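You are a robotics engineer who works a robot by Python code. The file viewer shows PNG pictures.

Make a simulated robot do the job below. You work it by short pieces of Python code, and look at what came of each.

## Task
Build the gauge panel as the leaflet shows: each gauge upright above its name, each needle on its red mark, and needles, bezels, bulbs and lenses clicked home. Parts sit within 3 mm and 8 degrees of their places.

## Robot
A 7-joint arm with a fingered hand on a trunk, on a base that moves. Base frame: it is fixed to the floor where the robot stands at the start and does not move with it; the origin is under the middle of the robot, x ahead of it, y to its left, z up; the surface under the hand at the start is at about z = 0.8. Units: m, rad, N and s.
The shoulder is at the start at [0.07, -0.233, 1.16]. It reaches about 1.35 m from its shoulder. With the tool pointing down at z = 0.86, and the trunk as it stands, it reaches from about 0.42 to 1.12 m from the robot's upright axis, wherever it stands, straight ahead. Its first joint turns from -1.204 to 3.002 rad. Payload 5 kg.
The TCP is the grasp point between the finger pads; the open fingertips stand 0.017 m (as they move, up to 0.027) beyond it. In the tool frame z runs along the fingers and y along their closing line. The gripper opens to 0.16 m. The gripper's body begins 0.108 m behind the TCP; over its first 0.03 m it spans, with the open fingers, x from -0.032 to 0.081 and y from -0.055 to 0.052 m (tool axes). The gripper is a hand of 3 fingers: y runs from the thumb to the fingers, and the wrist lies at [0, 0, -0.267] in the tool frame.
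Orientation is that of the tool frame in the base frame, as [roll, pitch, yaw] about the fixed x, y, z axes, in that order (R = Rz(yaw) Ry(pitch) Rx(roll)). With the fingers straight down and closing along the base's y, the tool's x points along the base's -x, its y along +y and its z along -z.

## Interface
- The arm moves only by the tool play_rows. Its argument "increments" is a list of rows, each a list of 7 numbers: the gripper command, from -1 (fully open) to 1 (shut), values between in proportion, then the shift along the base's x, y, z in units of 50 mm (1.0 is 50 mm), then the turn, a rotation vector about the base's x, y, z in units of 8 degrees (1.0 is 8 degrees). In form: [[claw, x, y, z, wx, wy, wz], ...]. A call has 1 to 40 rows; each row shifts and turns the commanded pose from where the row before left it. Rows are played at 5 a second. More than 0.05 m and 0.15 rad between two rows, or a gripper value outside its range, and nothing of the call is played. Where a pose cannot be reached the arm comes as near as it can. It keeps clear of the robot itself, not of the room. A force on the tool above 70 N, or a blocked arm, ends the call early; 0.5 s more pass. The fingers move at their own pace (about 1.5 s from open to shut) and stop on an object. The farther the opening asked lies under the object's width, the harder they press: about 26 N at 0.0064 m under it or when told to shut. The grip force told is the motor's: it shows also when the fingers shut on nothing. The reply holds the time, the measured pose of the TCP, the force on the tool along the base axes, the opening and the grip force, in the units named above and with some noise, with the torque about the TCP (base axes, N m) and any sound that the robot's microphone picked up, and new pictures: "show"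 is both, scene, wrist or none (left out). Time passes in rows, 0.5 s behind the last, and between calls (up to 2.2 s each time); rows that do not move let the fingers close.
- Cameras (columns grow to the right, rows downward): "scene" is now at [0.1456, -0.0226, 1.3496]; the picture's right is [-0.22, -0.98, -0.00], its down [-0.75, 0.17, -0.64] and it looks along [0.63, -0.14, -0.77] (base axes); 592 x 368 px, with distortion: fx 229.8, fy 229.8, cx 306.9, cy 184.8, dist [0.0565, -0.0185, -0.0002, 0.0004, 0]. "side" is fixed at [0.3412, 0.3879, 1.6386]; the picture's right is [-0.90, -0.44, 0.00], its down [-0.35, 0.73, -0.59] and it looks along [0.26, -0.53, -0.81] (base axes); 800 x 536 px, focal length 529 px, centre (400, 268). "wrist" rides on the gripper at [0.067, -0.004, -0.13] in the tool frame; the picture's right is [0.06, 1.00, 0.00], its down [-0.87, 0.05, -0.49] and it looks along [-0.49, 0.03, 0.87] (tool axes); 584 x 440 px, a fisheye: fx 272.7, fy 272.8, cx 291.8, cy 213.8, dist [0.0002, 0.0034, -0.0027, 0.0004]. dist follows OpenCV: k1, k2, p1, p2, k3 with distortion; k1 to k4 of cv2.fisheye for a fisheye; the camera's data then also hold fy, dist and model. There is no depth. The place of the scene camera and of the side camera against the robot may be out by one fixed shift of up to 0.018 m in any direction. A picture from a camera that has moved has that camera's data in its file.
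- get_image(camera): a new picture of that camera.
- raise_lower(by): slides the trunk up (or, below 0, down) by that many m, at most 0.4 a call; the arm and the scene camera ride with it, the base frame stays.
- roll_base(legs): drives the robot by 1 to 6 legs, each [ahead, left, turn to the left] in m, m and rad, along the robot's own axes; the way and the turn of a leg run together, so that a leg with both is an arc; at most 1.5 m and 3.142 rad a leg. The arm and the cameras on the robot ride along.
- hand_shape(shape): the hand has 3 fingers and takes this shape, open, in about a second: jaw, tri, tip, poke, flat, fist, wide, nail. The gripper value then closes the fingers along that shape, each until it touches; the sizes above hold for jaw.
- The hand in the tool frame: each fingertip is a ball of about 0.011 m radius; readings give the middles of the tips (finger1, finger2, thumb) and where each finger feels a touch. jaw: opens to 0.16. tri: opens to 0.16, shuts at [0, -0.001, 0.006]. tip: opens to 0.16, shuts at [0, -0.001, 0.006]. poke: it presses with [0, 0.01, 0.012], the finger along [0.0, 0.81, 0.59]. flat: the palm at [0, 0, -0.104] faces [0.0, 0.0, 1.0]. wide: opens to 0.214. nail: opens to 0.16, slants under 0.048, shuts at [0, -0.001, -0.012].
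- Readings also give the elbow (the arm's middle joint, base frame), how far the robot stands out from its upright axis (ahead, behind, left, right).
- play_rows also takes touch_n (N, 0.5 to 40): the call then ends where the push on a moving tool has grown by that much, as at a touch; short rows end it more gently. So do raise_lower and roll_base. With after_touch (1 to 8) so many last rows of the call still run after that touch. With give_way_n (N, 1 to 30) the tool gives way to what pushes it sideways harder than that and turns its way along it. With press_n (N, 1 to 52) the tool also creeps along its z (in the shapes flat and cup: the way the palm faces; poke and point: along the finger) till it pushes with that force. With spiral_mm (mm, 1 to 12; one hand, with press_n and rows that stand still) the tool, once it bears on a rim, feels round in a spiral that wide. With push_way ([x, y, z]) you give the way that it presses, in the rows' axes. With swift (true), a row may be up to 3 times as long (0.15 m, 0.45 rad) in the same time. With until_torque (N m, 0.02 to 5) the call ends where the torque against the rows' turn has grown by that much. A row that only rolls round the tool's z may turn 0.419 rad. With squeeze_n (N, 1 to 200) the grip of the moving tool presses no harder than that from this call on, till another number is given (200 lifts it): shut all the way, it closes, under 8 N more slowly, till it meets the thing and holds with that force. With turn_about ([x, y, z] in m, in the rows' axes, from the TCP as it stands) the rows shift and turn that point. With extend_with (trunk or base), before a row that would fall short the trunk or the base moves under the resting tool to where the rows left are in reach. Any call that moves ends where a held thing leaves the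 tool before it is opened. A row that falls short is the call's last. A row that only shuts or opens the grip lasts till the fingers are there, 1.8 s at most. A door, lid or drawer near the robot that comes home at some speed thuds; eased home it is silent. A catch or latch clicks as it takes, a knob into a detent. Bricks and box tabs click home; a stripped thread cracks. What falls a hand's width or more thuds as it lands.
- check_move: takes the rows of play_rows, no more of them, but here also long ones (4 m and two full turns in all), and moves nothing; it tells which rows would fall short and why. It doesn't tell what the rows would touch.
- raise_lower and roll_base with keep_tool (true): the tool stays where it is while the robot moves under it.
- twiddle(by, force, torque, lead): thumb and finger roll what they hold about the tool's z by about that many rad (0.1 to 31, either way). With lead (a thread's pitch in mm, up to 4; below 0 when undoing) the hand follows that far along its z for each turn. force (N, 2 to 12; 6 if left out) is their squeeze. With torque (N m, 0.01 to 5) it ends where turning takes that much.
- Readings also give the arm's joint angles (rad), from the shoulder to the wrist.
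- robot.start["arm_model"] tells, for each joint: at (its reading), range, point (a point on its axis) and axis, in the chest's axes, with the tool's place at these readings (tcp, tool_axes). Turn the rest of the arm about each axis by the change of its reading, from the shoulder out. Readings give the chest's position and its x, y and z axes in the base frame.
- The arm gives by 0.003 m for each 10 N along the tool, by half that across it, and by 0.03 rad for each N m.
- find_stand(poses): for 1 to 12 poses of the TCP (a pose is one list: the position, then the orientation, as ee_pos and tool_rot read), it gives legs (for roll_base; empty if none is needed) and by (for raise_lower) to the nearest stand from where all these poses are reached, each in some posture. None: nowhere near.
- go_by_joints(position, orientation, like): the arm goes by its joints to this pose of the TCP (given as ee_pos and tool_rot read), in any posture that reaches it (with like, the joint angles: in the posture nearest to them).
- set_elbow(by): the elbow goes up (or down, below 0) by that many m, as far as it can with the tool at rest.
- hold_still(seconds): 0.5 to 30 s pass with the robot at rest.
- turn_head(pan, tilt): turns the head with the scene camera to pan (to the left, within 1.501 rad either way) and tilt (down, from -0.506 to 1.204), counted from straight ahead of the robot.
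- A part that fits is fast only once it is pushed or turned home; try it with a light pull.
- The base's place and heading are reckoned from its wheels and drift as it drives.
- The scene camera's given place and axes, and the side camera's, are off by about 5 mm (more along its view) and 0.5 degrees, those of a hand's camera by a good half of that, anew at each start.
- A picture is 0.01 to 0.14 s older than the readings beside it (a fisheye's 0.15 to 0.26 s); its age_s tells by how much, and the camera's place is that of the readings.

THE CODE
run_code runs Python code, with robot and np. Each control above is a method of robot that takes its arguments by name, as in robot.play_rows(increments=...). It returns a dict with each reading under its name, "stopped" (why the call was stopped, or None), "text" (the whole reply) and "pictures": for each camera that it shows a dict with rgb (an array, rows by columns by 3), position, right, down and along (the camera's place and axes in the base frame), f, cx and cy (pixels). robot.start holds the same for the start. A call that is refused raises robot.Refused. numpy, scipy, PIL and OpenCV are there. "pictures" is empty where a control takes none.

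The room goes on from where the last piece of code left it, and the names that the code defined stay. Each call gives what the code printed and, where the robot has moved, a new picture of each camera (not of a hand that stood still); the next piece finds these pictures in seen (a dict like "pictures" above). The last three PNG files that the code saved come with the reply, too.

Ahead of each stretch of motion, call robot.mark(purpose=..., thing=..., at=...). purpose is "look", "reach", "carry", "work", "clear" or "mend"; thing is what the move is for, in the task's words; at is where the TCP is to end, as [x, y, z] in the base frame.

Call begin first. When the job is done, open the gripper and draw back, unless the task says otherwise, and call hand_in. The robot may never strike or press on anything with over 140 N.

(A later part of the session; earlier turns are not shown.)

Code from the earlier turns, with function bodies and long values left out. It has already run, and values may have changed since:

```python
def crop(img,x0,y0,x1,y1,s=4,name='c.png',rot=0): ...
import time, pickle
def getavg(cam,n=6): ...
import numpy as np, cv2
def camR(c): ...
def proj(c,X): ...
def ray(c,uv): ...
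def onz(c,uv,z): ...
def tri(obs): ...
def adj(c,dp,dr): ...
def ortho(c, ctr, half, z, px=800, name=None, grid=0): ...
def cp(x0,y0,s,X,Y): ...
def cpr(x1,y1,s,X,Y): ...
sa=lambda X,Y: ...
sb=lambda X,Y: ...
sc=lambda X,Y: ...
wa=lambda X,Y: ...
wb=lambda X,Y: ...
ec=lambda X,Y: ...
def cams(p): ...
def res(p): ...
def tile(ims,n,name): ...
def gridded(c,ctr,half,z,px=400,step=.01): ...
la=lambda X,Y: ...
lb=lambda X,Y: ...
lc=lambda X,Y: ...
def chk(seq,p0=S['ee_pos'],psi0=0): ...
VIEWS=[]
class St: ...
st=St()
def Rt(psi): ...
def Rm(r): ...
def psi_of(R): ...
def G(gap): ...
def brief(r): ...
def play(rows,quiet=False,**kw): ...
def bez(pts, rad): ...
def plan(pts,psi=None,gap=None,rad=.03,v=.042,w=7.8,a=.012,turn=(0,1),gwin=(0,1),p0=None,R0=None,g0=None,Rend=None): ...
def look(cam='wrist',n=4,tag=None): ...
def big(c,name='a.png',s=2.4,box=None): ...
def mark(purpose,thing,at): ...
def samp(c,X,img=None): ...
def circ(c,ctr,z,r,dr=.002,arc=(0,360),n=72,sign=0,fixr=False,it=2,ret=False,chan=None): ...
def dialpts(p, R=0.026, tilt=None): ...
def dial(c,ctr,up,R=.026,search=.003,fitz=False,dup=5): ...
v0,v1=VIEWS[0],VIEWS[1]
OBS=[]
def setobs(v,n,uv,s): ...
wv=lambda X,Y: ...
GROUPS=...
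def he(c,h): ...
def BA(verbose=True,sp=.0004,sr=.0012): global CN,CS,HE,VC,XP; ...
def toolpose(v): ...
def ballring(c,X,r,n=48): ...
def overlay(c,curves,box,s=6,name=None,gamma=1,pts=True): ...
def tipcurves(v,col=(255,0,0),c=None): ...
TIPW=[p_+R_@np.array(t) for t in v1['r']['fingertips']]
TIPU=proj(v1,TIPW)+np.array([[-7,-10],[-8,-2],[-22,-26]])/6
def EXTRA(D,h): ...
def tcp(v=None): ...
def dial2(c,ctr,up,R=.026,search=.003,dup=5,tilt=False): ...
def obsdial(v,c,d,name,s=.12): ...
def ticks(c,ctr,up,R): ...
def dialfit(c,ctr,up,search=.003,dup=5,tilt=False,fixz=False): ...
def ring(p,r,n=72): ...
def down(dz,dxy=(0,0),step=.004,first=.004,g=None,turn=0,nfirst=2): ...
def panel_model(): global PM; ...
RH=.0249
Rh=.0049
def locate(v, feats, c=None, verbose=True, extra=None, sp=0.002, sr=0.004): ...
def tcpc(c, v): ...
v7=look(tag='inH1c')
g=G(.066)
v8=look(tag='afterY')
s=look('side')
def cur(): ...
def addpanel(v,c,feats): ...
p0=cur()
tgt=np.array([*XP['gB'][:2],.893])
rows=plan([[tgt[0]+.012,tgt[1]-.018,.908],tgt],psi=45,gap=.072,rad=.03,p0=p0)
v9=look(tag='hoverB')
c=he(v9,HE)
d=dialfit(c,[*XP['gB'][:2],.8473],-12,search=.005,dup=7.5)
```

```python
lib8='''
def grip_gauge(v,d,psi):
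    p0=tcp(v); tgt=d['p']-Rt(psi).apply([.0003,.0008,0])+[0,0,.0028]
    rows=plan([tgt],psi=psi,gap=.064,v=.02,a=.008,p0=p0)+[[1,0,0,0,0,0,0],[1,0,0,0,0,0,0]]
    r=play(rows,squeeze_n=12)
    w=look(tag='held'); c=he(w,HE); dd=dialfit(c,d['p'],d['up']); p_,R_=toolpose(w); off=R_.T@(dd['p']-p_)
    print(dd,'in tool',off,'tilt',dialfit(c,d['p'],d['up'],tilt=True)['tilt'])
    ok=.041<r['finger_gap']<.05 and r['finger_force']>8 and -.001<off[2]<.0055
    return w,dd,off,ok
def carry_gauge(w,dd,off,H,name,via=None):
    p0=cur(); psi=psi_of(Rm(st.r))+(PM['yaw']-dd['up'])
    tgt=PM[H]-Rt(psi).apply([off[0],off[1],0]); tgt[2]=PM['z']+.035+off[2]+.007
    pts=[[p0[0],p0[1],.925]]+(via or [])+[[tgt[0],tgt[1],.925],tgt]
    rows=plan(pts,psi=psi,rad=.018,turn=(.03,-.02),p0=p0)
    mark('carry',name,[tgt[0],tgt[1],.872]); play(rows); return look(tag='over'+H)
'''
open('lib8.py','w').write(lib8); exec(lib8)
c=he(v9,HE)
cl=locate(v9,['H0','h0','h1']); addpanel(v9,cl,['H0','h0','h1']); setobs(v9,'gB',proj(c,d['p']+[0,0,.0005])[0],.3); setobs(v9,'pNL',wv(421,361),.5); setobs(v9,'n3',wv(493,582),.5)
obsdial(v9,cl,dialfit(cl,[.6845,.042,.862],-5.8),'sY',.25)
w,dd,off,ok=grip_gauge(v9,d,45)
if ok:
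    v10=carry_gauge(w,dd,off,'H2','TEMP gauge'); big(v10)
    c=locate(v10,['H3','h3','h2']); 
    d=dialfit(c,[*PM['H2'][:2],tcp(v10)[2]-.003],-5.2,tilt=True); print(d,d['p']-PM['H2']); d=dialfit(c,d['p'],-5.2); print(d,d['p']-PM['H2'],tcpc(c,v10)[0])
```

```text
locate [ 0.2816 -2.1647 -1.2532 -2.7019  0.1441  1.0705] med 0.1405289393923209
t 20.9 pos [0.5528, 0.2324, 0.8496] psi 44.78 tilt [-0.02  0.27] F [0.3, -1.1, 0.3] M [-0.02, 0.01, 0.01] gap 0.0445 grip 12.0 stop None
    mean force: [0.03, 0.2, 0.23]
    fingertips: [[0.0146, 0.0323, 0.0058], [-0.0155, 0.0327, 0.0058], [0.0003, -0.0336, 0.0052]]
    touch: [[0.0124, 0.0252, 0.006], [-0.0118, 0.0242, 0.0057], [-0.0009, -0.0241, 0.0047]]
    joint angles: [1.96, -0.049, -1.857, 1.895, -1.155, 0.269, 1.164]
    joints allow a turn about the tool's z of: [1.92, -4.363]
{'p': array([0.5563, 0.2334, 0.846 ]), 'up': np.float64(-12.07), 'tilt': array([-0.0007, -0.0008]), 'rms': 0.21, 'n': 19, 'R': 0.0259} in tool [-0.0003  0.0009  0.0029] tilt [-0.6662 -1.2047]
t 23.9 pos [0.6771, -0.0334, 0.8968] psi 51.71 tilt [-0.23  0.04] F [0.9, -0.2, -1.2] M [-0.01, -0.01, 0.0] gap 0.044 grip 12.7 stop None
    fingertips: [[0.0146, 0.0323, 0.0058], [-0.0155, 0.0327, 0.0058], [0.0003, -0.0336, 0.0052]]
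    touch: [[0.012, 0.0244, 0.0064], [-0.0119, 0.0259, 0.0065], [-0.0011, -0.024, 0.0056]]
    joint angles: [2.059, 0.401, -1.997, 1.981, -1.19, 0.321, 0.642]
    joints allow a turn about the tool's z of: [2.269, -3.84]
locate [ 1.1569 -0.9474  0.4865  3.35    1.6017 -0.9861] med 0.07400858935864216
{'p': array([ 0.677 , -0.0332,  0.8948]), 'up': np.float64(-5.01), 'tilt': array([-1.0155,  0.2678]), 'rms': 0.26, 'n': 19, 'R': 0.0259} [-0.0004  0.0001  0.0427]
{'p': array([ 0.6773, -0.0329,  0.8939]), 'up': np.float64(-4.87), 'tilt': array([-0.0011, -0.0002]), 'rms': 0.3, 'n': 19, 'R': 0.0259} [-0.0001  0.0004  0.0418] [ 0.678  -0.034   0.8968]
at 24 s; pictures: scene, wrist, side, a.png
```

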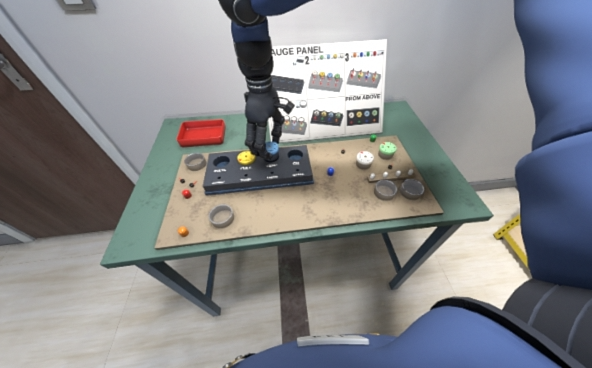

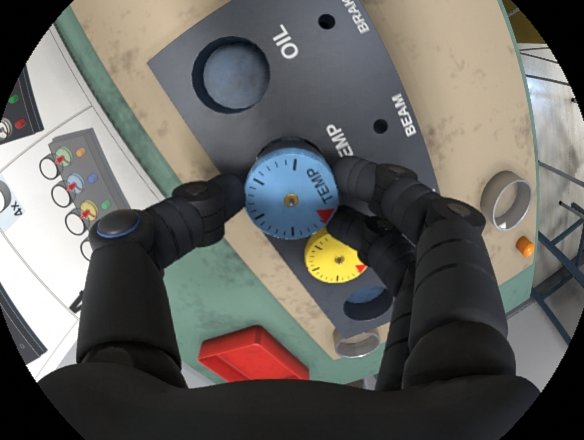

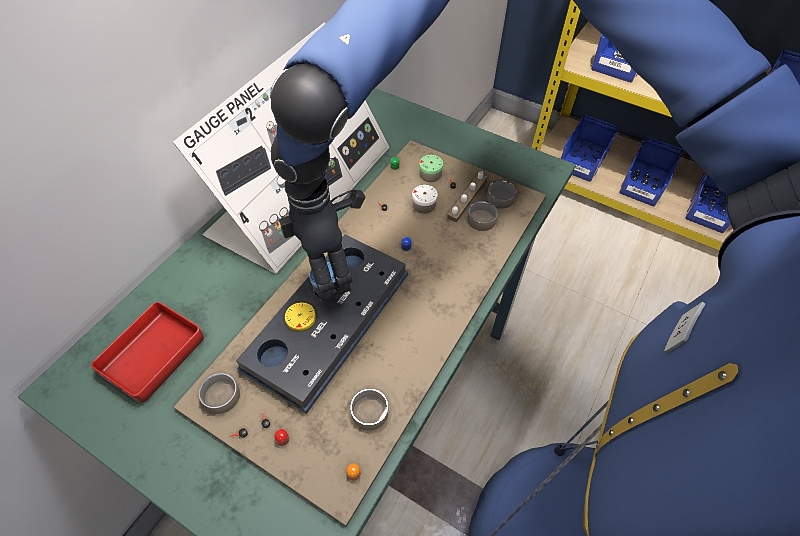

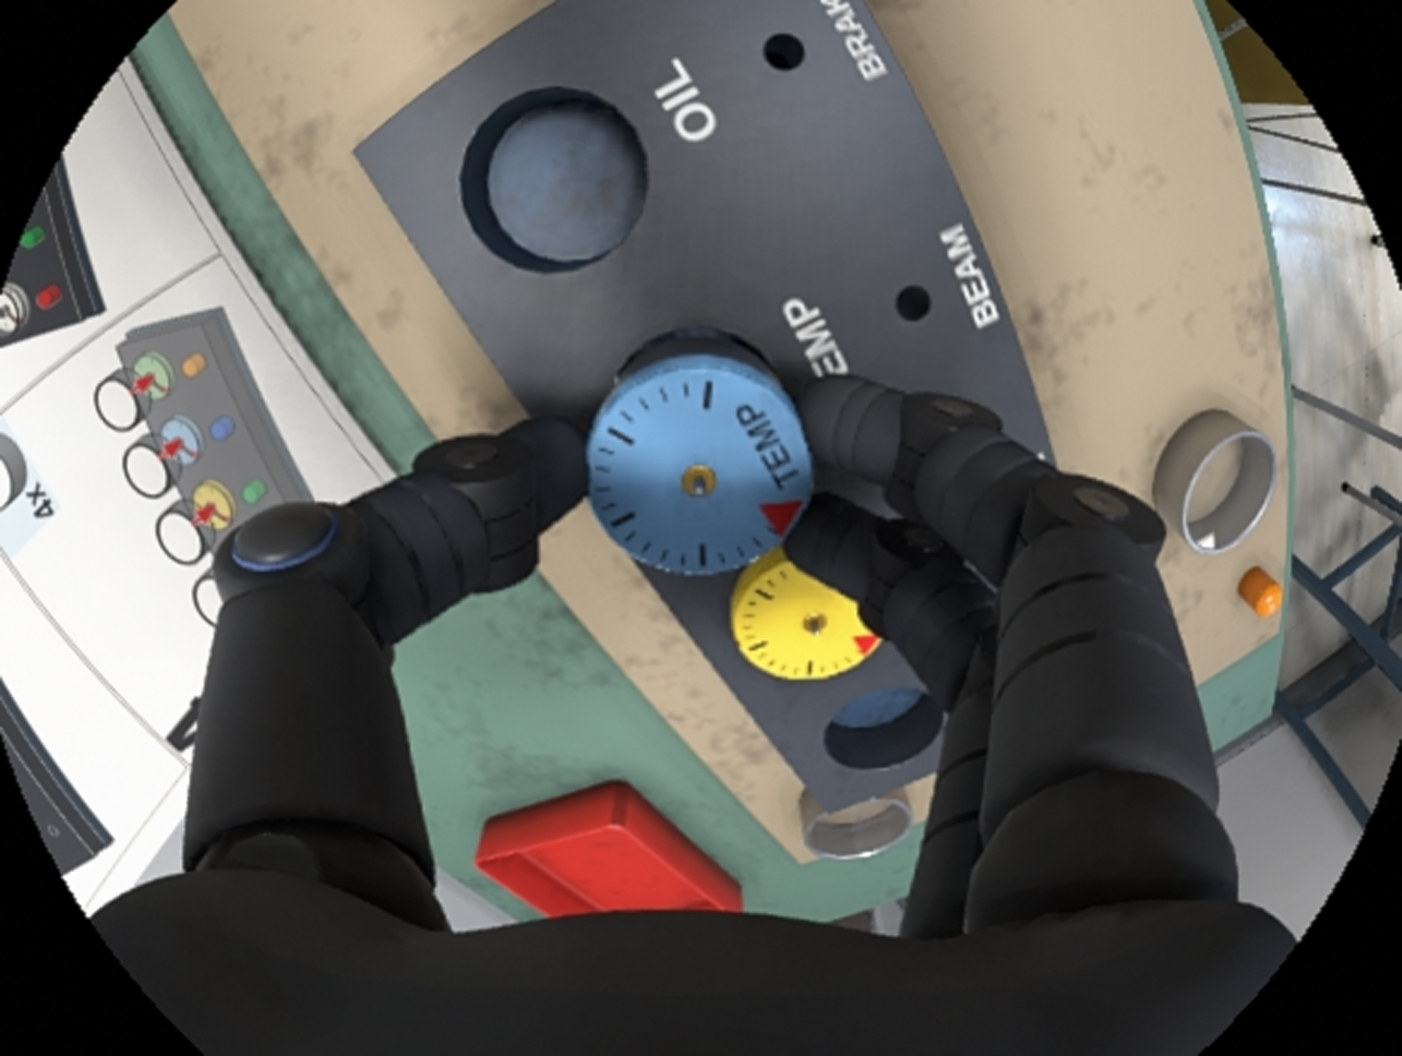

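```python
addpanel(v10,c,['H3','h3','h2']); setobs(v10,'pFR',wv(353,151),.5)
r=play(down(.0242,(.0003,.0001),step=.004),touch_n=7)
v11=look(tag='inH2'); c=locate(v11,['H3','h3','h2']); 
d=dialfit(c,[*PM['H2'][:2],tcp(v11)[2]-.003],-5.2,tilt=True); print(d,d['p']-PM['H2'],tcpc(c,v11)[0])
```

```text
t 25.9 pos [0.6769, -0.0331, 0.8729] psi 51.71 tilt [-0.19  0.  ] F [-0.6, 0.5, -0.5] M [0.0, 0.0, 0.02] gap 0.0439 grip 12.3 stop None
    fingertips: [[0.0146, 0.0323, 0.0058], [-0.0155, 0.0327, 0.0058], [0.0003, -0.0336, 0.0052]]
    touch: [[0.0113, 0.0256, 0.0062], [-0.0115, 0.0255, 0.006], [-0.0011, -0.0248, 0.0052]]
    joint angles: [2.033, 0.394, -2.018, 1.979, -1.169, 0.288, 0.646]
    joints allow a turn about the tool's z of: [2.269, -3.84]
locate [ 0.1177 -1.1991  1.0451  2.4551  0.9386 -0.8419] med 0.07580471526172014
{'p': array([ 0.6772, -0.0329,  0.8717]), 'up': np.float64(-5.02), 'tilt': array([-1.4271, -0.186 ]), 'rms': 0.22, 'n': 19, 'R': 0.0259} [-0.0002  0.0004  0.0196] [ 0.6782 -0.0337  0.8739]
at 26 s; pictures: scene, wrist, side
```

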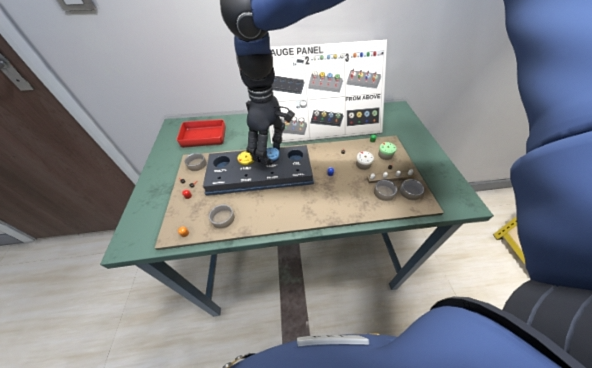

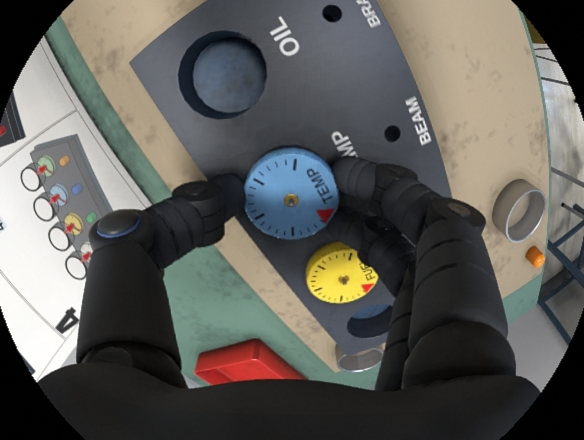

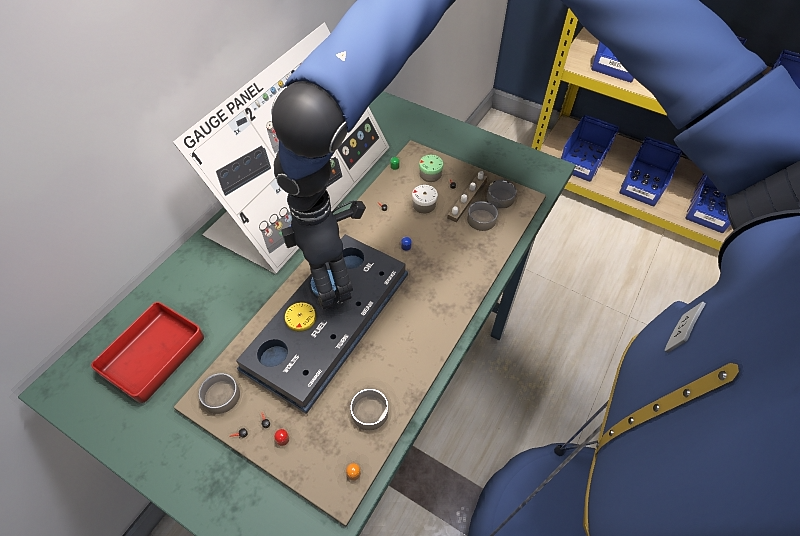

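```python
def release_gauge(name,dz=0):
    p=cur(); mark('clear',name,p+[0,0,.03]); g=G(.064)
    play([[G(.054),0,0,dz/.05,0,0,0],[G(.060),0,0,0,0,0,0],[g,0,0,.002/.05,0,0,0],[g,0,0,.008/.05,0,0,0],[G(.07),0,0,.016/.05,0,0,0]])
release_gauge('TEMP gauge',-.0005)
v12=look(tag='afterB'); c=locate(v12,['H3','h3','h2']); d=dialfit(c,PM['H2']+[0,0,.01],-5.2); print(d,d['p']-PM['H2'])
if d['p'][2]-PM['z']<.0115:
    addpanel(v12,c,['H3','h3','h2']); obsdial(v12,c,d,'sB')
    p0=cur(); tgt=np.array([*XP['gW'][:2],.893])
    rows=plan([(p0+tgt)/2+[0,0,.03],tgt],psi=-48,gap=.072,rad=.2,p0=p0)
    mark('reach','VOLTS gauge',[tgt[0],tgt[1],.85]); r=play(rows)
    v13=look(tag='hoverW'); c=he(v13,HE); print(tcp(v13),tgt)
    d=dialfit(c,[*XP['gW'][:2],.8473],-116,search=.006,dup=7.5); print(d, d['p']-XP['gW']); big(v13)
```

```text
t 28.2 pos [0.6762, -0.0337, 0.8988] psi 51.71 tilt [-0.19  0.  ] F [-0.3, -0.3, 0.4] M [0.06, -0.01, 0.0] gap 0.0698 grip 0.1 stop None
    fingertips: [[0.0158, 0.0454, 0.0056], [-0.0155, 0.0447, 0.0056], [0.0, -0.0466, 0.0055]]
    joint angles: [2.061, 0.401, -1.998, 1.981, -1.19, 0.321, 0.641]
    joints allow a turn about the tool's z of: [2.269, -3.84]
locate [-0.1013 -1.0395 -1.5332  3.2925  1.2196  1.0632] med 0.07229996588999435
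{'p': array([ 0.6777, -0.0331,  0.8621]), 'up': np.float64(-3.76), 'tilt': array([0.0001, 0.0002]), 'rms': 0.23, 'n': 19, 'R': 0.0259} [0.0003 0.0002 0.0099]
t 31.7 pos [0.6166, -0.3224, 0.8924] psi -47.82 tilt [ 0.14 -0.1 ] F [-0.1, 0.1, 0.2] M [0.02, 0.02, 0.01] gap 0.0714 grip 0.0 stop None
    fingertips: [[0.0152, 0.0456, 0.0062], [-0.0156, 0.0464, 0.0059], [-0.0001, -0.047, 0.0048]]
    joint angles: [2.19, 0.929, -2.154, 2.187, -1.314, 0.244, 2.019]
    joints allow a turn about the tool's z of: [0.873, -5.061]
[ 0.6174 -0.3229  0.8912] [ 0.6172 -0.3237  0.893 ]
{'p': array([ 0.615 , -0.3263,  0.8449]), 'up': np.float64(-115.12), 'tilt': array([-0.0001,  0.0002]), 'rms': 0.29, 'n': 19, 'R': 0.0259} [-0.0022 -0.0026 -0.003 ]
at 32 s; pictures: scene, wrist, side, a.png
```

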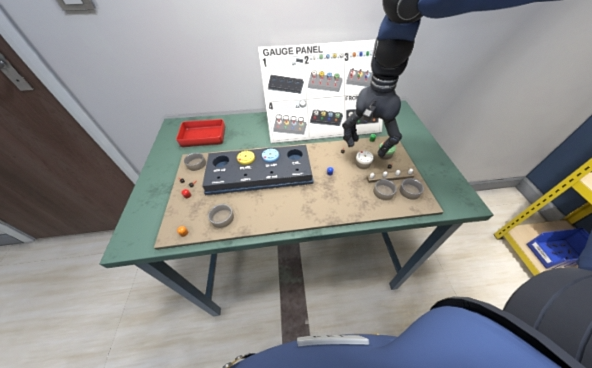

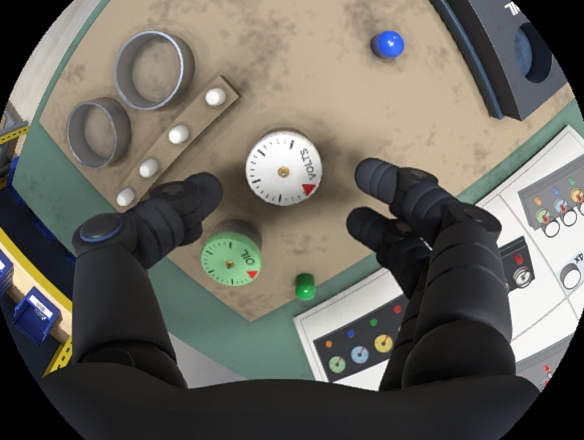

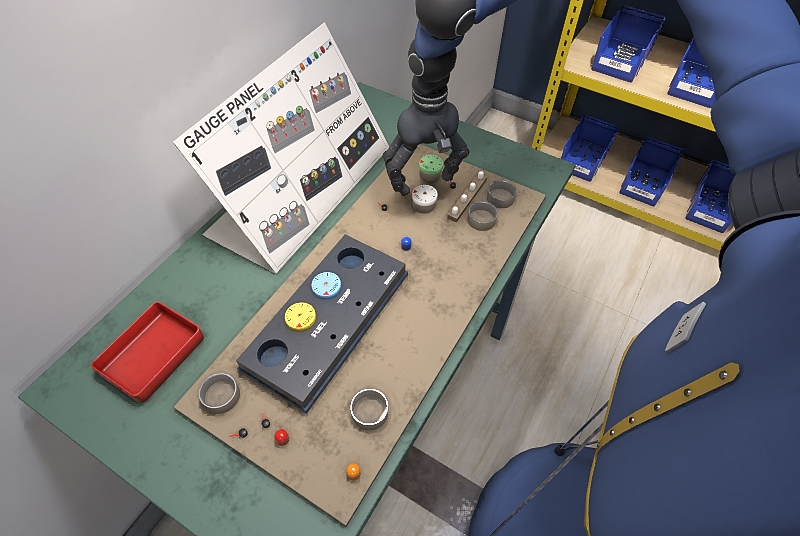

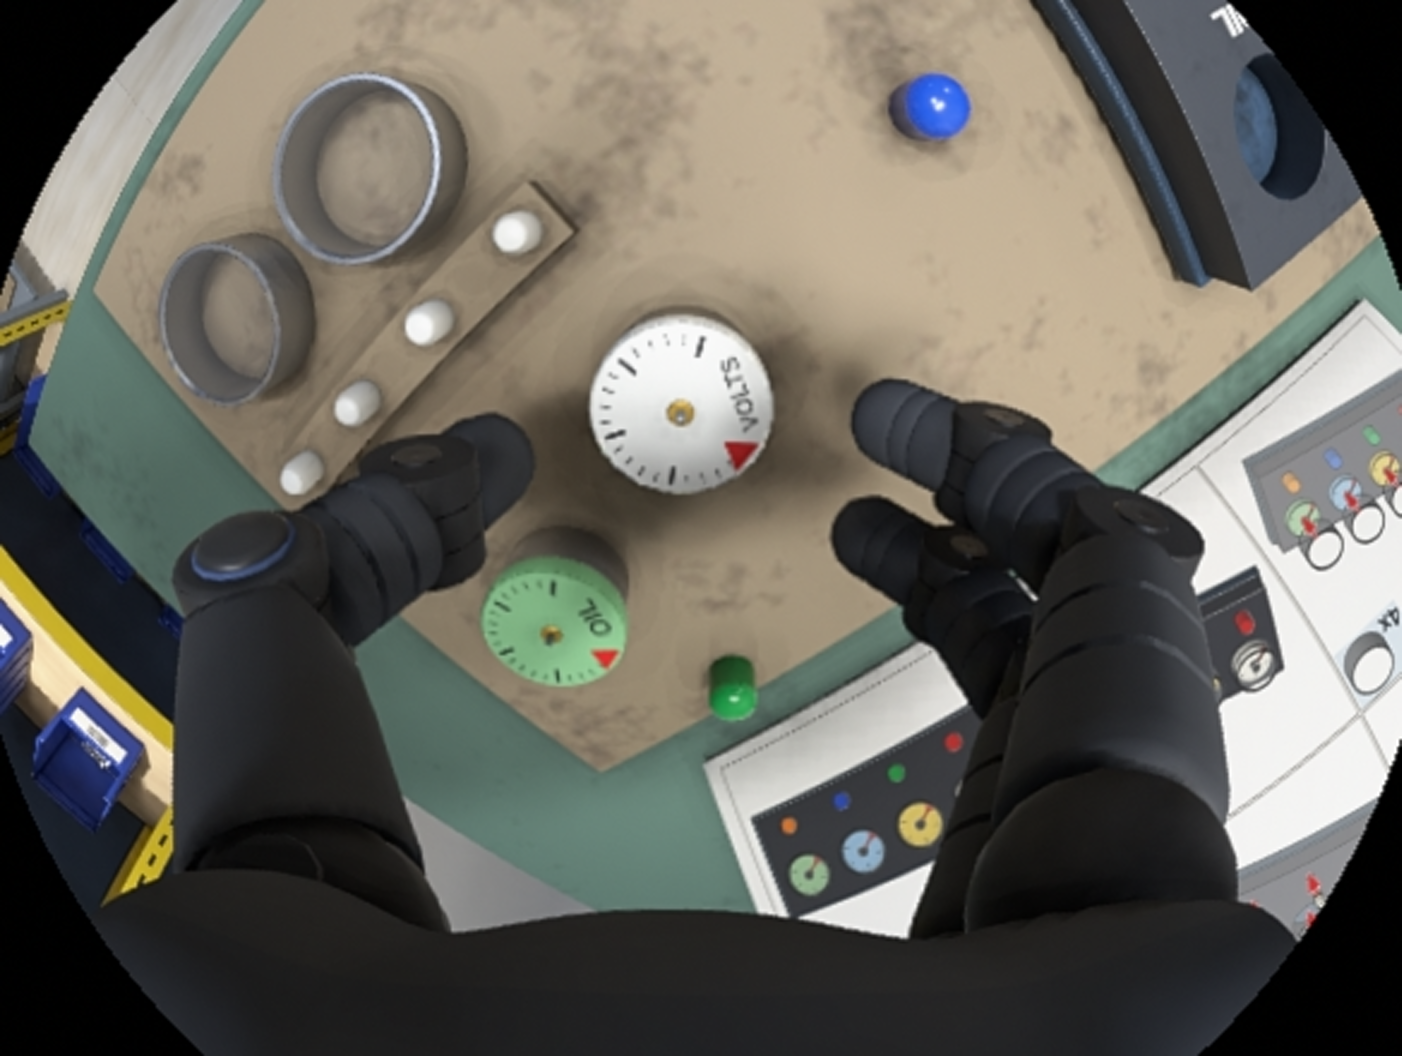

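```python
c=he(v13,HE)
setobs(v13,'gW',proj(c,d['p']+[0,0,.0005])[0],.25); dg=dialfit(c,[*(XP['gG'][:2]+[-.002,-.003]),.846],-110,search=.005,dup=7.5); print(dg)
setobs(v13,'gG',proj(c,dg['p']+[0,0,.0005])[0],.25)
setobs(v13,'LBR',wv(704,762),.5);setobs(v13,'bFR',wv(601,771),.5);setobs(v13,'pFR',wv(1252,291),.5)
for i,uv in enumerate(((517,231),(429,322),(357,402),(301,472))): setobs(v13,'b%d'%i,wv(*uv),.7)
for n,uv in (('z2',(357,168)),('z3',(218,323))):
    p,rr,e=circ(c,onz(c,wv(*uv),.8335),.8335,.0285,.003,chan=[-1,0,1]); print(n,p,rr,e); setobs(v13,n,proj(c,onz(c,wv(*uv),.8335))[0],1.5)
GROUPS.append(['sY0','sY1','sY2','sY3','sB0','sB1','sB2','sB3'])
def EXTRA(D,h):
    r=list(((proj(he(v1,h),TIPW)-TIPU)/2).ravel())
    for nm in ('dY','sY','sB'):
        r.append((np.linalg.norm(D[nm+'0']-D[nm+'2'])+np.linalg.norm(D[nm+'1']-D[nm+'3'])-np.linalg.norm(D['dY0']-D['dY2'])-np.linalg.norm(D['dY1']-D['dY3']))/.0002)
    return r
sg=BA(sp=.0008,sr=.003)
for n in XP: print(n,XP[n],sg[n]*1000)
panel_model(); print(np.linalg.norm(XP['dY0']-XP['dY2'])/1.6,np.linalg.norm(XP['dY1']-XP['dY3'])/1.6)
```

```text
{'p': array([ 0.6398, -0.4155,  0.8467]), 'up': np.float64(-108.43), 'tilt': array([-0.0004,  0.0001]), 'rms': 0.17, 'n': 19, 'R': 0.0259}
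z2 [ 0.4915 -0.3416  0.8335] 0.026741412997440484 5.759650925332184e-05
z3 [ 0.4768 -0.4172  0.8335] 0.026285340179007372 0.00013989822971492358
Traceback (most recent call last):
  File "code26", line 15, in <module>
    sg=BA(sp=.0008,sr=.003)
KeyError: 'sB0'
at 32 s; pictures: none, as the robot has not moved
```

```python
for o in OBS:
    if o[1].startswith('sB') and o[1] not in XP: XP[o[1]]=onz(he(o[0],HE),o[2],.862)
t0=time.time(); sg=BA(sp=.0008,sr=.003); print(time.time()-t0)
for n in XP: print(n,XP[n],sg[n]*1000)
panel_model(); print(np.linalg.norm(XP['dY0']-XP['dY2'])/1.6,np.linalg.norm(XP['dY1']-XP['dY3'])/1.6)
```

```text
HE [0.0019 0.0016 0.0024 0.0037 0.0006 0.0023] +- [0.0006 0.0007 0.0014 0.0019 0.0019 0.002 ]
side [-0.0125 -0.0025 -0.0003  0.004   0.0026 -0.0024] scene [-0.0132  0.      0.0037  0.0006  0.002  -0.0112]
start [ 0.4464 -0.137   1.3056  1.4061 -0.5856  1.1626] rms px 0.27
hoverY [ 0.8061 -0.2151 -0.2688 -0.9607  0.6584  0.396 ] rms px 0.24
atY [-0.6115 -0.0391 -0.3263 -2.7742 -2.9251 -7.8396] rms px 0.12
overH1 [-0.766   0.3171  0.6308  1.7584  2.4567  1.2184] rms px 0.26
afterY [-1.      0.0373 -1.0514 -0.149   2.0298  1.491 ] rms px 0.01
inH1c [ 0.3259  0.3646 -0.4116 -0.086  -0.4865 -1.9664] rms px 0.03
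hoverB [ 0.1997 -0.6981 -0.1891 -0.793   0.3859  0.531 ] rms px 0.16
overH2 [ 0.5373 -0.0219  0.9858 -0.0369 -0.9412 -1.558 ] rms px 0.13
afterB [-0.4036 -0.0904 -1.0323 -0.1881  0.4606  0.6532] rms px 0.01
hoverW [ 0.4411  0.4665  0.4856  1.5709 -1.0399  2.2836] rms px 0.31
62.44292593002319
H0 [0.691  0.1185 0.8521] [0.7423 0.7667 1.5433]
H1 [0.6841 0.0429 0.852 ] [0.6813 0.6872 1.5472]
H2 [ 0.6768 -0.0327  0.852 ] [0.6013 0.6089 1.5464]
H3 [ 0.6697 -0.1083  0.852 ] [0.5972 0.5867 1.5454]
LBL [ 0.8014 -0.0433  0.8052] [0.8891 0.8673 1.732 ]
LBR [ 0.7659 -0.461   0.8038] [1.4965 2.0255 2.3764]
b0 [ 0.5459 -0.3221  0.8309] [0.8912 0.9326 2.0263]
b1 [ 0.5426 -0.3618  0.8309] [0.9595 1.1114 2.0274]
b2 [ 0.5387 -0.4015  0.8309] [1.0384 1.3324 2.0278]
b3 [ 0.535  -0.4412  0.8309] [1.122  1.5692 2.0278]
bFL [0.7978 0.2553 0.8116] [1.2632 1.3667 1.881 ]
bFR [ 0.7288 -0.4977  0.8116] [1.3711 1.7795 1.8925]
dY0 [ 0.7282 -0.2321  0.8473] [0.7185 0.6916 1.5804]
dY1 [ 0.7225 -0.2034  0.8472] [0.6859 0.6727 1.5769]
dY2 [ 0.6938 -0.2092  0.8472] [0.6528 0.6535 1.5825]
dY3 [ 0.6995 -0.2378  0.8473] [0.6824 0.673  1.5859]
fY [ 0.711  -0.2206  0.8472] [0.6786 0.6663 1.5691]
gB [0.5543 0.2345 0.8475] [0.8539 0.967  1.7114]
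gG [ 0.6407 -0.414   0.8475] [0.9647 1.1761 1.718 ]
gW [ 0.6155 -0.3245  0.8475] [0.768  0.7849 1.7103]
gY [ 0.711  -0.2206  0.8475] [0.8362 0.9511 1.7135]
h0 [0.6231 0.1248 0.852 ] [0.6848 0.7425 1.5442]
h1 [0.616  0.0492 0.8521] [0.606  0.6566 1.5392]
h2 [ 0.6091 -0.0265  0.8521] [0.5627 0.5932 1.5347]
h3 [ 0.602  -0.102   0.8521] [0.5562 0.5645 1.5309]
lB [ 0.6016 -0.2068  0.8215] [1.5338 1.6659 1.9608]
lG [ 0.7226 -0.4027  0.8215] [1.3602 1.9388 1.9581]
lO [0.4865 0.2196 0.8215] [1.2962 1.2641 1.959 ]
lR [0.611  0.223  0.8215] [1.1404 1.1896 1.9506]
mB [0.5465 0.2537 0.8473] [1.0261 1.0816 1.5824]
mG [ 0.6606 -0.4075  0.8472] [1.2405 1.3469 1.5836]
mW [ 0.6364 -0.3205  0.8472] [0.8931 0.9745 1.5829]
mY [ 0.7104 -0.1988  0.8473] [0.7293 0.7289 1.5796]
n1 [ 0.6866 -0.2786  0.8151] [0.7551 0.7569 1.6476]
n2 [ 0.582  -0.4014  0.8151] [1.1993 1.3874 1.6533]
n3 [0.671  0.2426 0.8151] [0.9533 1.0453 1.6414]
n4 [0.6479 0.2143 0.8152] [0.9523 1.0227 1.6481]
pFL [0.7353 0.1565 0.852 ] [0.8838 0.9333 1.5465]
pFR [ 0.7072 -0.1537  0.852 ] [0.6975 0.6711 1.5468]
pNL [0.6007 0.1688 0.852 ] [0.7945 0.8556 1.5479]
pNR [ 0.5727 -0.1409  0.8519] [0.679  0.6896 1.5467]
sB0 [ 0.6975 -0.0342  0.8627] [0.6406 0.6529 1.5649]
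sB1 [ 0.6783 -0.0121  0.8627] [0.6234 0.6602 1.5638]
sB2 [ 0.6562 -0.0313  0.8627] [0.5899 0.6253 1.5677]
sB3 [ 0.6755 -0.0534  0.8627] [0.6047 0.6165 1.5684]
sY0 [0.7045 0.0404 0.8627] [0.6728 0.6954 1.5617]
sY1 [0.686  0.0631 0.8628] [0.6672 0.7111 1.5543]
sY2 [0.6633 0.0446 0.8628] [0.6293 0.6743 1.5545]
sY3 [0.6817 0.022  0.8627] [0.6318 0.6574 1.5622]
z0 [0.7403 0.2068 0.8332] [1.2202 1.2156 1.9033]
z1 [0.5092 0.1246 0.8332] [1.2781 1.2436 1.9099]
z2 [ 0.4929 -0.34    0.8332] [1.2501 1.2865 1.9072]
z3 [ 0.4781 -0.4152  0.8332] [1.3388 1.5743 1.9081]
panel [ 0.6804  0.0051 -0.0931  0.0759  0.0681] -5.331784701820809 0.8520820685972801 0.00015181247207463056
0.02585205639984406 0.025878813971431738
at 32 s; pictures: none, as the robot has not moved
```

```python
c=he(v13,HE); d=dialfit(c,[*XP['gW'][:2],.8463],-115); print(d)
w,dd,off,ok=grip_gauge(v13,d,-48)
SEAT={'H1':-5.8,'H2':-3.8}
def seated(v,Hs,c=None):
    c=c or he(v,HE); ex=[]
    for H in Hs:
        d=dialfit(c,SP[H],SEAT[H],search=.004)
        for k in range(4):
            t=np.radians(90*k); e=np.array([np.cos(t),np.sin(t),0])*.02; t2=t+np.radians(d['up']-SEAT[H]); e2=np.array([np.cos(t2),np.sin(t2),0])*.02
            ex.append((SP[H]+e,proj(c,d['p']+e2)[0],.15))
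    return ex
SP={'H1':np.mean([XP['sY%d'%i] for i in range(4)],0),'H2':np.mean([XP['sB%d'%i] for i in range(4)],0)}
for H,nm in (('H1','sY'),('H2','sB')): e=XP[nm+'0']-XP[nm+'2']; SEAT[H]=np.degrees(np.arctan2(e[1],e[0]))
print(SP,SEAT)
if ok:
    v14=carry_gauge(w,dd,off,'H0','VOLTS gauge'); big(v14)
    c=locate(v14,['h1','h0'],extra=seated(v14,['H1'])); 
    d=dialfit(c,[*PM['H0'][:2],tcp(v14)[2]-.003],-5.2,tilt=True); print(d,d['p']-PM['H0']); d=dialfit(c,d['p'],-5.2); print(d,d['p']-PM['H0'],tcpc(c,v14)[0])
```

```text
{'p': array([ 0.6151, -0.3257,  0.845 ]), 'up': np.float64(-115.22), 'tilt': array([-0.0001,  0.0001]), 'rms': 0.28, 'n': 19, 'R': 0.0259}
t 34.6 pos [0.6127, -0.3266, 0.8484] psi -48.33 tilt [-0.03 -0.1 ] F [0.7, -0.3, 0.0] M [0.0, -0.04, 0.0] gap 0.0445 grip 11.7 stop None
    mean force: [0.3, 0.04, 0.32]
    fingertips: [[0.0148, 0.0329, 0.0058], [-0.0145, 0.0325, 0.0063], [0.0001, -0.0329, 0.0052]]
    touch: [[0.012, 0.0265, 0.0057], [-0.0103, 0.0251, 0.0053], [-0.0004, -0.024, 0.0049]]
    joint angles: [2.128, 0.934, -2.18, 2.187, -1.274, 0.175, 2.025]
    joints allow a turn about the tool's z of: [0.873, -5.061]
{'p': array([ 0.6146, -0.3258,  0.8466]), 'up': np.float64(-114.56), 'tilt': array([0.0001, 0.0003]), 'rms': 0.2, 'n': 19, 'R': 0.0259} in tool [0.0015 0.0015 0.0016] tilt [0.1027 0.2707]
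{'H1': array([0.6839, 0.0425, 0.8627]), 'H2': array([ 0.6769, -0.0328,  0.8627])} {'H1': np.float64(-5.873861878826937), 'H2': np.float64(-3.906288075965554)}
t 39.0 pos [0.6941, 0.1205, 0.896] psi 61.05 tilt [-0.29  0.03] F [0.2, -0.3, -0.7] M [0.01, 0.03, -0.02] gap 0.0446 grip 12.1 stop None
    fingertips: [[0.0148, 0.0329, 0.0058], [-0.0145, 0.0325, 0.0063], [0.0001, -0.0329, 0.0052]]
    touch: [[0.0122, 0.0261, 0.0051], [-0.0108, 0.0249, 0.0063], [0.0002, -0.024, 0.0051]]
    joint angles: [2.073, 0.119, -2.018, 1.784, -1.096, 0.408, 0.585]
    joints allow a turn about the tool's z of: [2.443, -3.84]
locate [-0.4634  0.4773 -0.7016 -2.7785 -2.2851 -0.245 ] med 0.04290307154430645
{'p': array([0.6925, 0.1196, 0.8954]), 'up': np.float64(-5.18), 'tilt': array([-0.0345, -0.2218]), 'rms': 0.17, 'n': 19, 'R': 0.0259} [0.0016 0.0011 0.0433]
{'p': array([0.6925, 0.1196, 0.8955]), 'up': np.float64(-5.16), 'tilt': array([-0.0001, -0.0002]), 'rms': 0.18, 'n': 19, 'R': 0.0259} [0.0015 0.0011 0.0434] [0.6947 0.1202 0.8965]
at 39 s; pictures: scene, wrist, side, a.png
```

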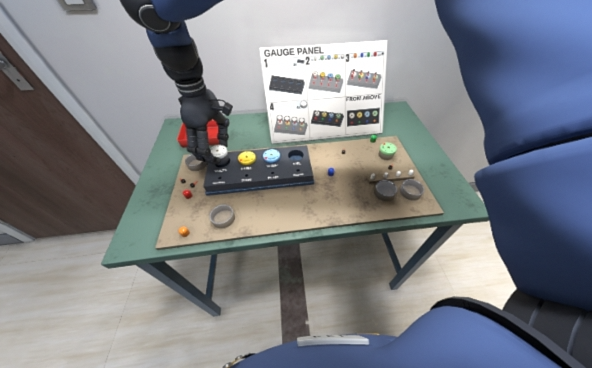

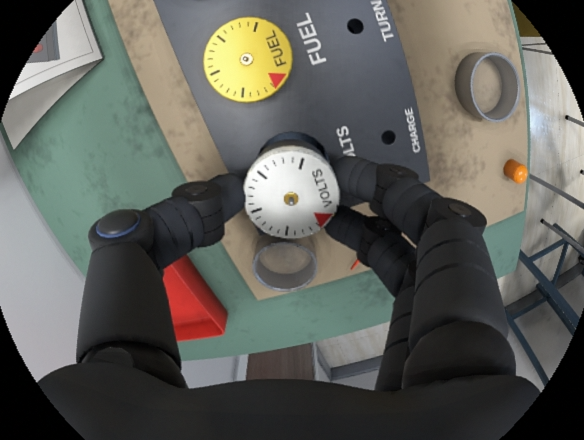

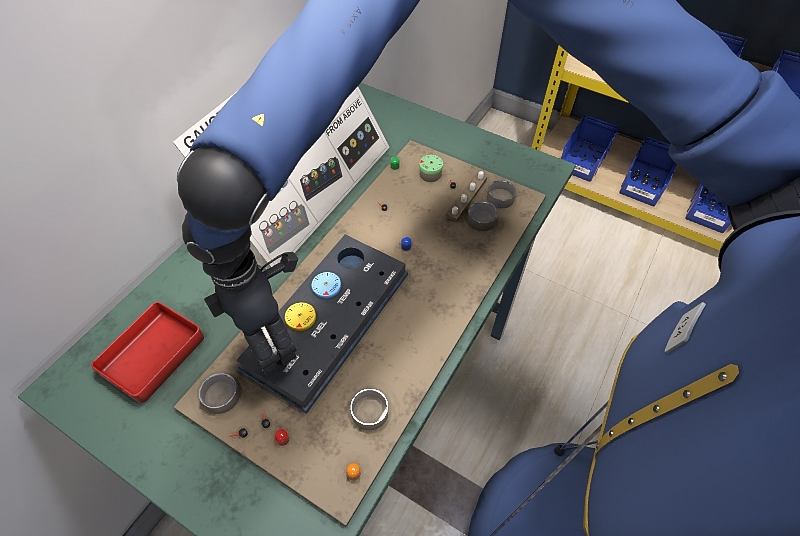

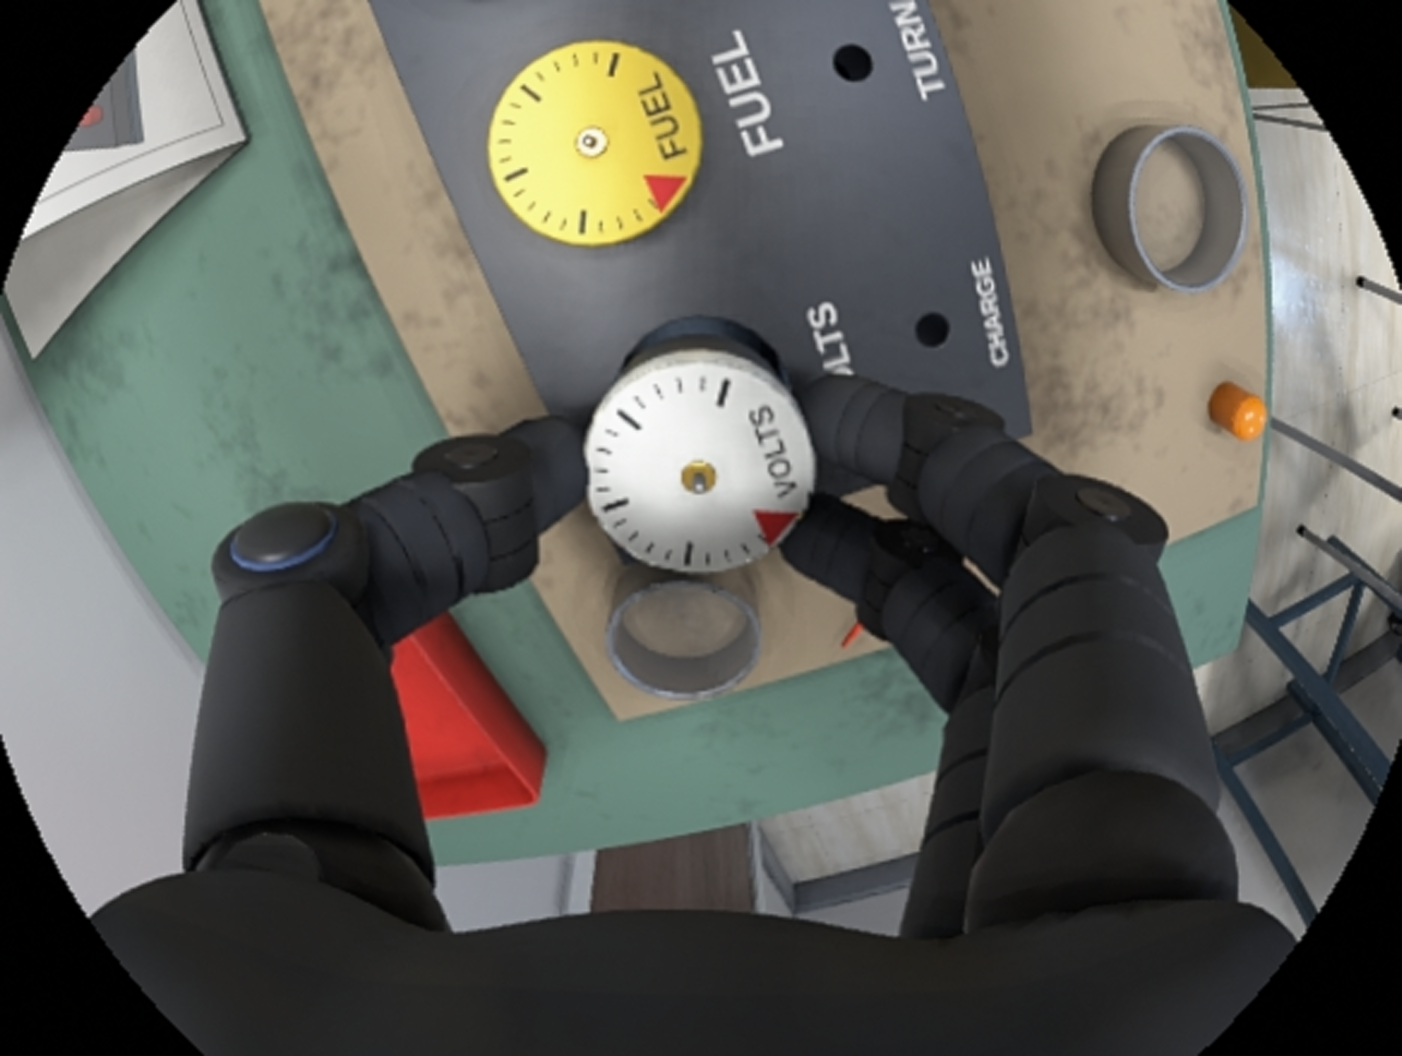

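```python
r=play(down(.0245,(-.0015,-.0011),step=.004),touch_n=7)
v15=look(tag='inH0'); c=locate(v15,['h1','h0'],extra=seated(v15,['H1'])); 
d=dialfit(c,[*PM['H0'][:2],tcp(v15)[2]-.002],-5.2,tilt=True); print(d,d['p']-PM['H0'],tcpc(c,v15)[0])
```

```text
t 41.0 pos [0.6922, 0.1173, 0.8728] psi 61.00 tilt [-0.26 -0.05] F [0.1, 2.7, -1.5] M [0.02, 0.04, -0.04] gap 0.0442 grip 11.6 stop None
    fingertips: [[0.0148, 0.0329, 0.0058], [-0.0145, 0.0325, 0.0063], [0.0001, -0.0329, 0.0052]]
    touch: [[0.0114, 0.0258, 0.0055], [-0.0112, 0.0248, 0.0059], [0.0001, -0.0238, 0.0059]]
    joint angles: [2.051, 0.115, -2.037, 1.792, -1.073, 0.379, 0.593]
    joints allow a turn about the tool's z of: [2.443, -3.84]
locate [-0.2434 -1.0291  0.173  -1.1009 -1.8103  1.3352] med 0.04866982056824995
{'p': array([0.691 , 0.1178, 0.8723]), 'up': np.float64(-5.24), 'tilt': array([-0.0173, -0.4509]), 'rms': 0.15, 'n': 19, 'R': 0.0259} [-0.     -0.0006  0.0202] [0.6932 0.1184 0.8733]
at 41 s; pictures: scene, wrist, side
```

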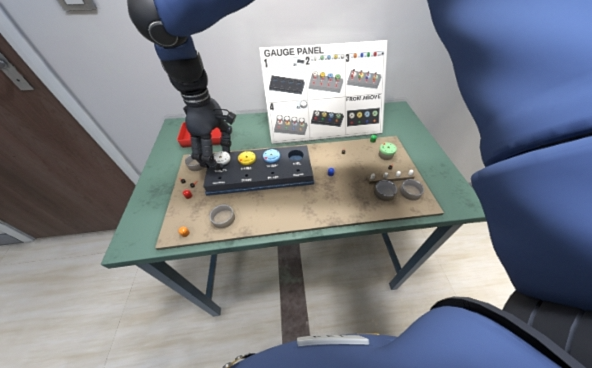

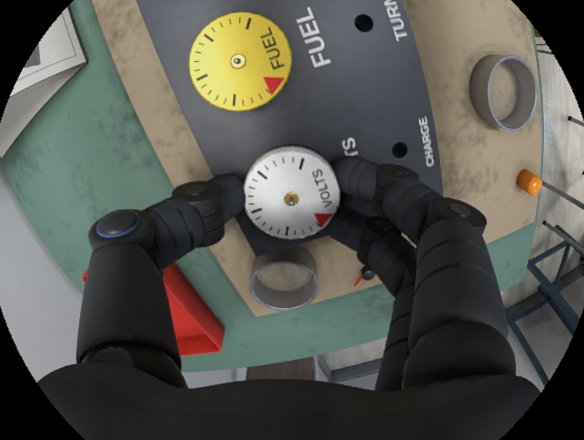

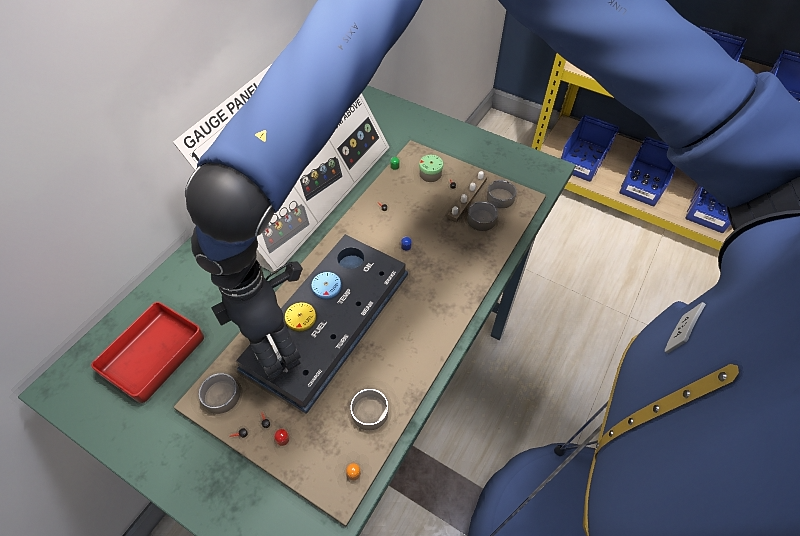

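```python
def release_gauge(name,d=(0,0,0)):
    p=cur(); mark('clear',name,p+[0,0,.03]); g=G(.064)
    play([[G(.054),*(np.array(d)/.05),0,0,0],[G(.060),0,0,0,0,0,0],[g,0,0,.002/.05,0,0,0],[g,0,0,.008/.05,0,0,0],[G(.07),0,0,.016/.05,0,0,0]])
release_gauge('VOLTS gauge',(0,.0005,-.0005))
v16=look(tag='afterW'); c=locate(v16,['h1','h0'],extra=seated(v16,['H1'])); d=dialfit(c,PM['H0']+[0,0,.01],-5.2); print(d,d['p']-PM['H0'])
SP['H0']=d['p'];SEAT['H0']=d['up']
if d['p'][2]-PM['z']<.012:
    p0=cur(); tgt=np.array([.6402,-.4148,.893])
    rows=plan([(p0+tgt)/2+[0,0,.04],tgt],psi=-42,gap=.072,rad=.25,p0=p0)
    mark('reach','OIL gauge',[tgt[0],tgt[1],.85]); r=play(rows)
    v17=look(tag='hoverG'); c=he(v17,HE); print(tcp(v17),tgt)
    d=dialfit(c,[*tgt[:2],.8465],-108.4,search=.005); print(d, d['p']-XP['gG']); big(v17)
```

```text
t 43.5 pos [0.6918, 0.1181, 0.8976] psi 61.00 tilt [-0.26 -0.05] F [0.4, 0.2, -0.1] M [0.01, 0.03, -0.04] gap 0.0697 grip 0.1 stop None
    fingertips: [[0.0151, 0.0452, 0.0058], [-0.0148, 0.0463, 0.0062], [0.0006, -0.0458, 0.0047]]
    joint angles: [2.075, 0.122, -2.016, 1.791, -1.094, 0.408, 0.588]
    joints allow a turn about the tool's z of: [2.443, -3.84]
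locate [-0.4534  0.495   0.0773 -1.8643 -2.4689  0.4953] med 0.06544068065475082
{'p': array([0.6906, 0.1184, 0.8626]), 'up': np.float64(-5.84), 'tilt': array([-0.0001, -0.0002]), 'rms': 0.28, 'n': 19, 'R': 0.0259} [-0.0004 -0.0001  0.0105]
t 47.5 pos [0.639, -0.4148, 0.8922] psi -42.26 tilt [0.06 0.15] F [0.6, -0.3, -0.7] M [0.01, 0.01, 0.04] gap 0.0707 grip 0.0 stop None
    fingertips: [[0.0149, 0.0461, 0.0058], [-0.0148, 0.0463, 0.0062], [-0.0002, -0.0472, 0.0039]]
    joint angles: [2.222, 1.038, -2.218, 2.073, -1.36, 0.237, 1.695]
    joints allow a turn about the tool's z of: [1.222, -4.712]
[ 0.6402 -0.4157  0.8917] [ 0.6402 -0.4148  0.893 ]
{'p': array([ 0.6404, -0.4153,  0.8463]), 'up': np.float64(-108.41), 'tilt': array([0.0002, 0.0006]), 'rms': 0.29, 'n': 19, 'R': 0.0259} [-0.0003 -0.0013 -0.0012]
at 47 s; pictures: scene, wrist, side, a.png
```

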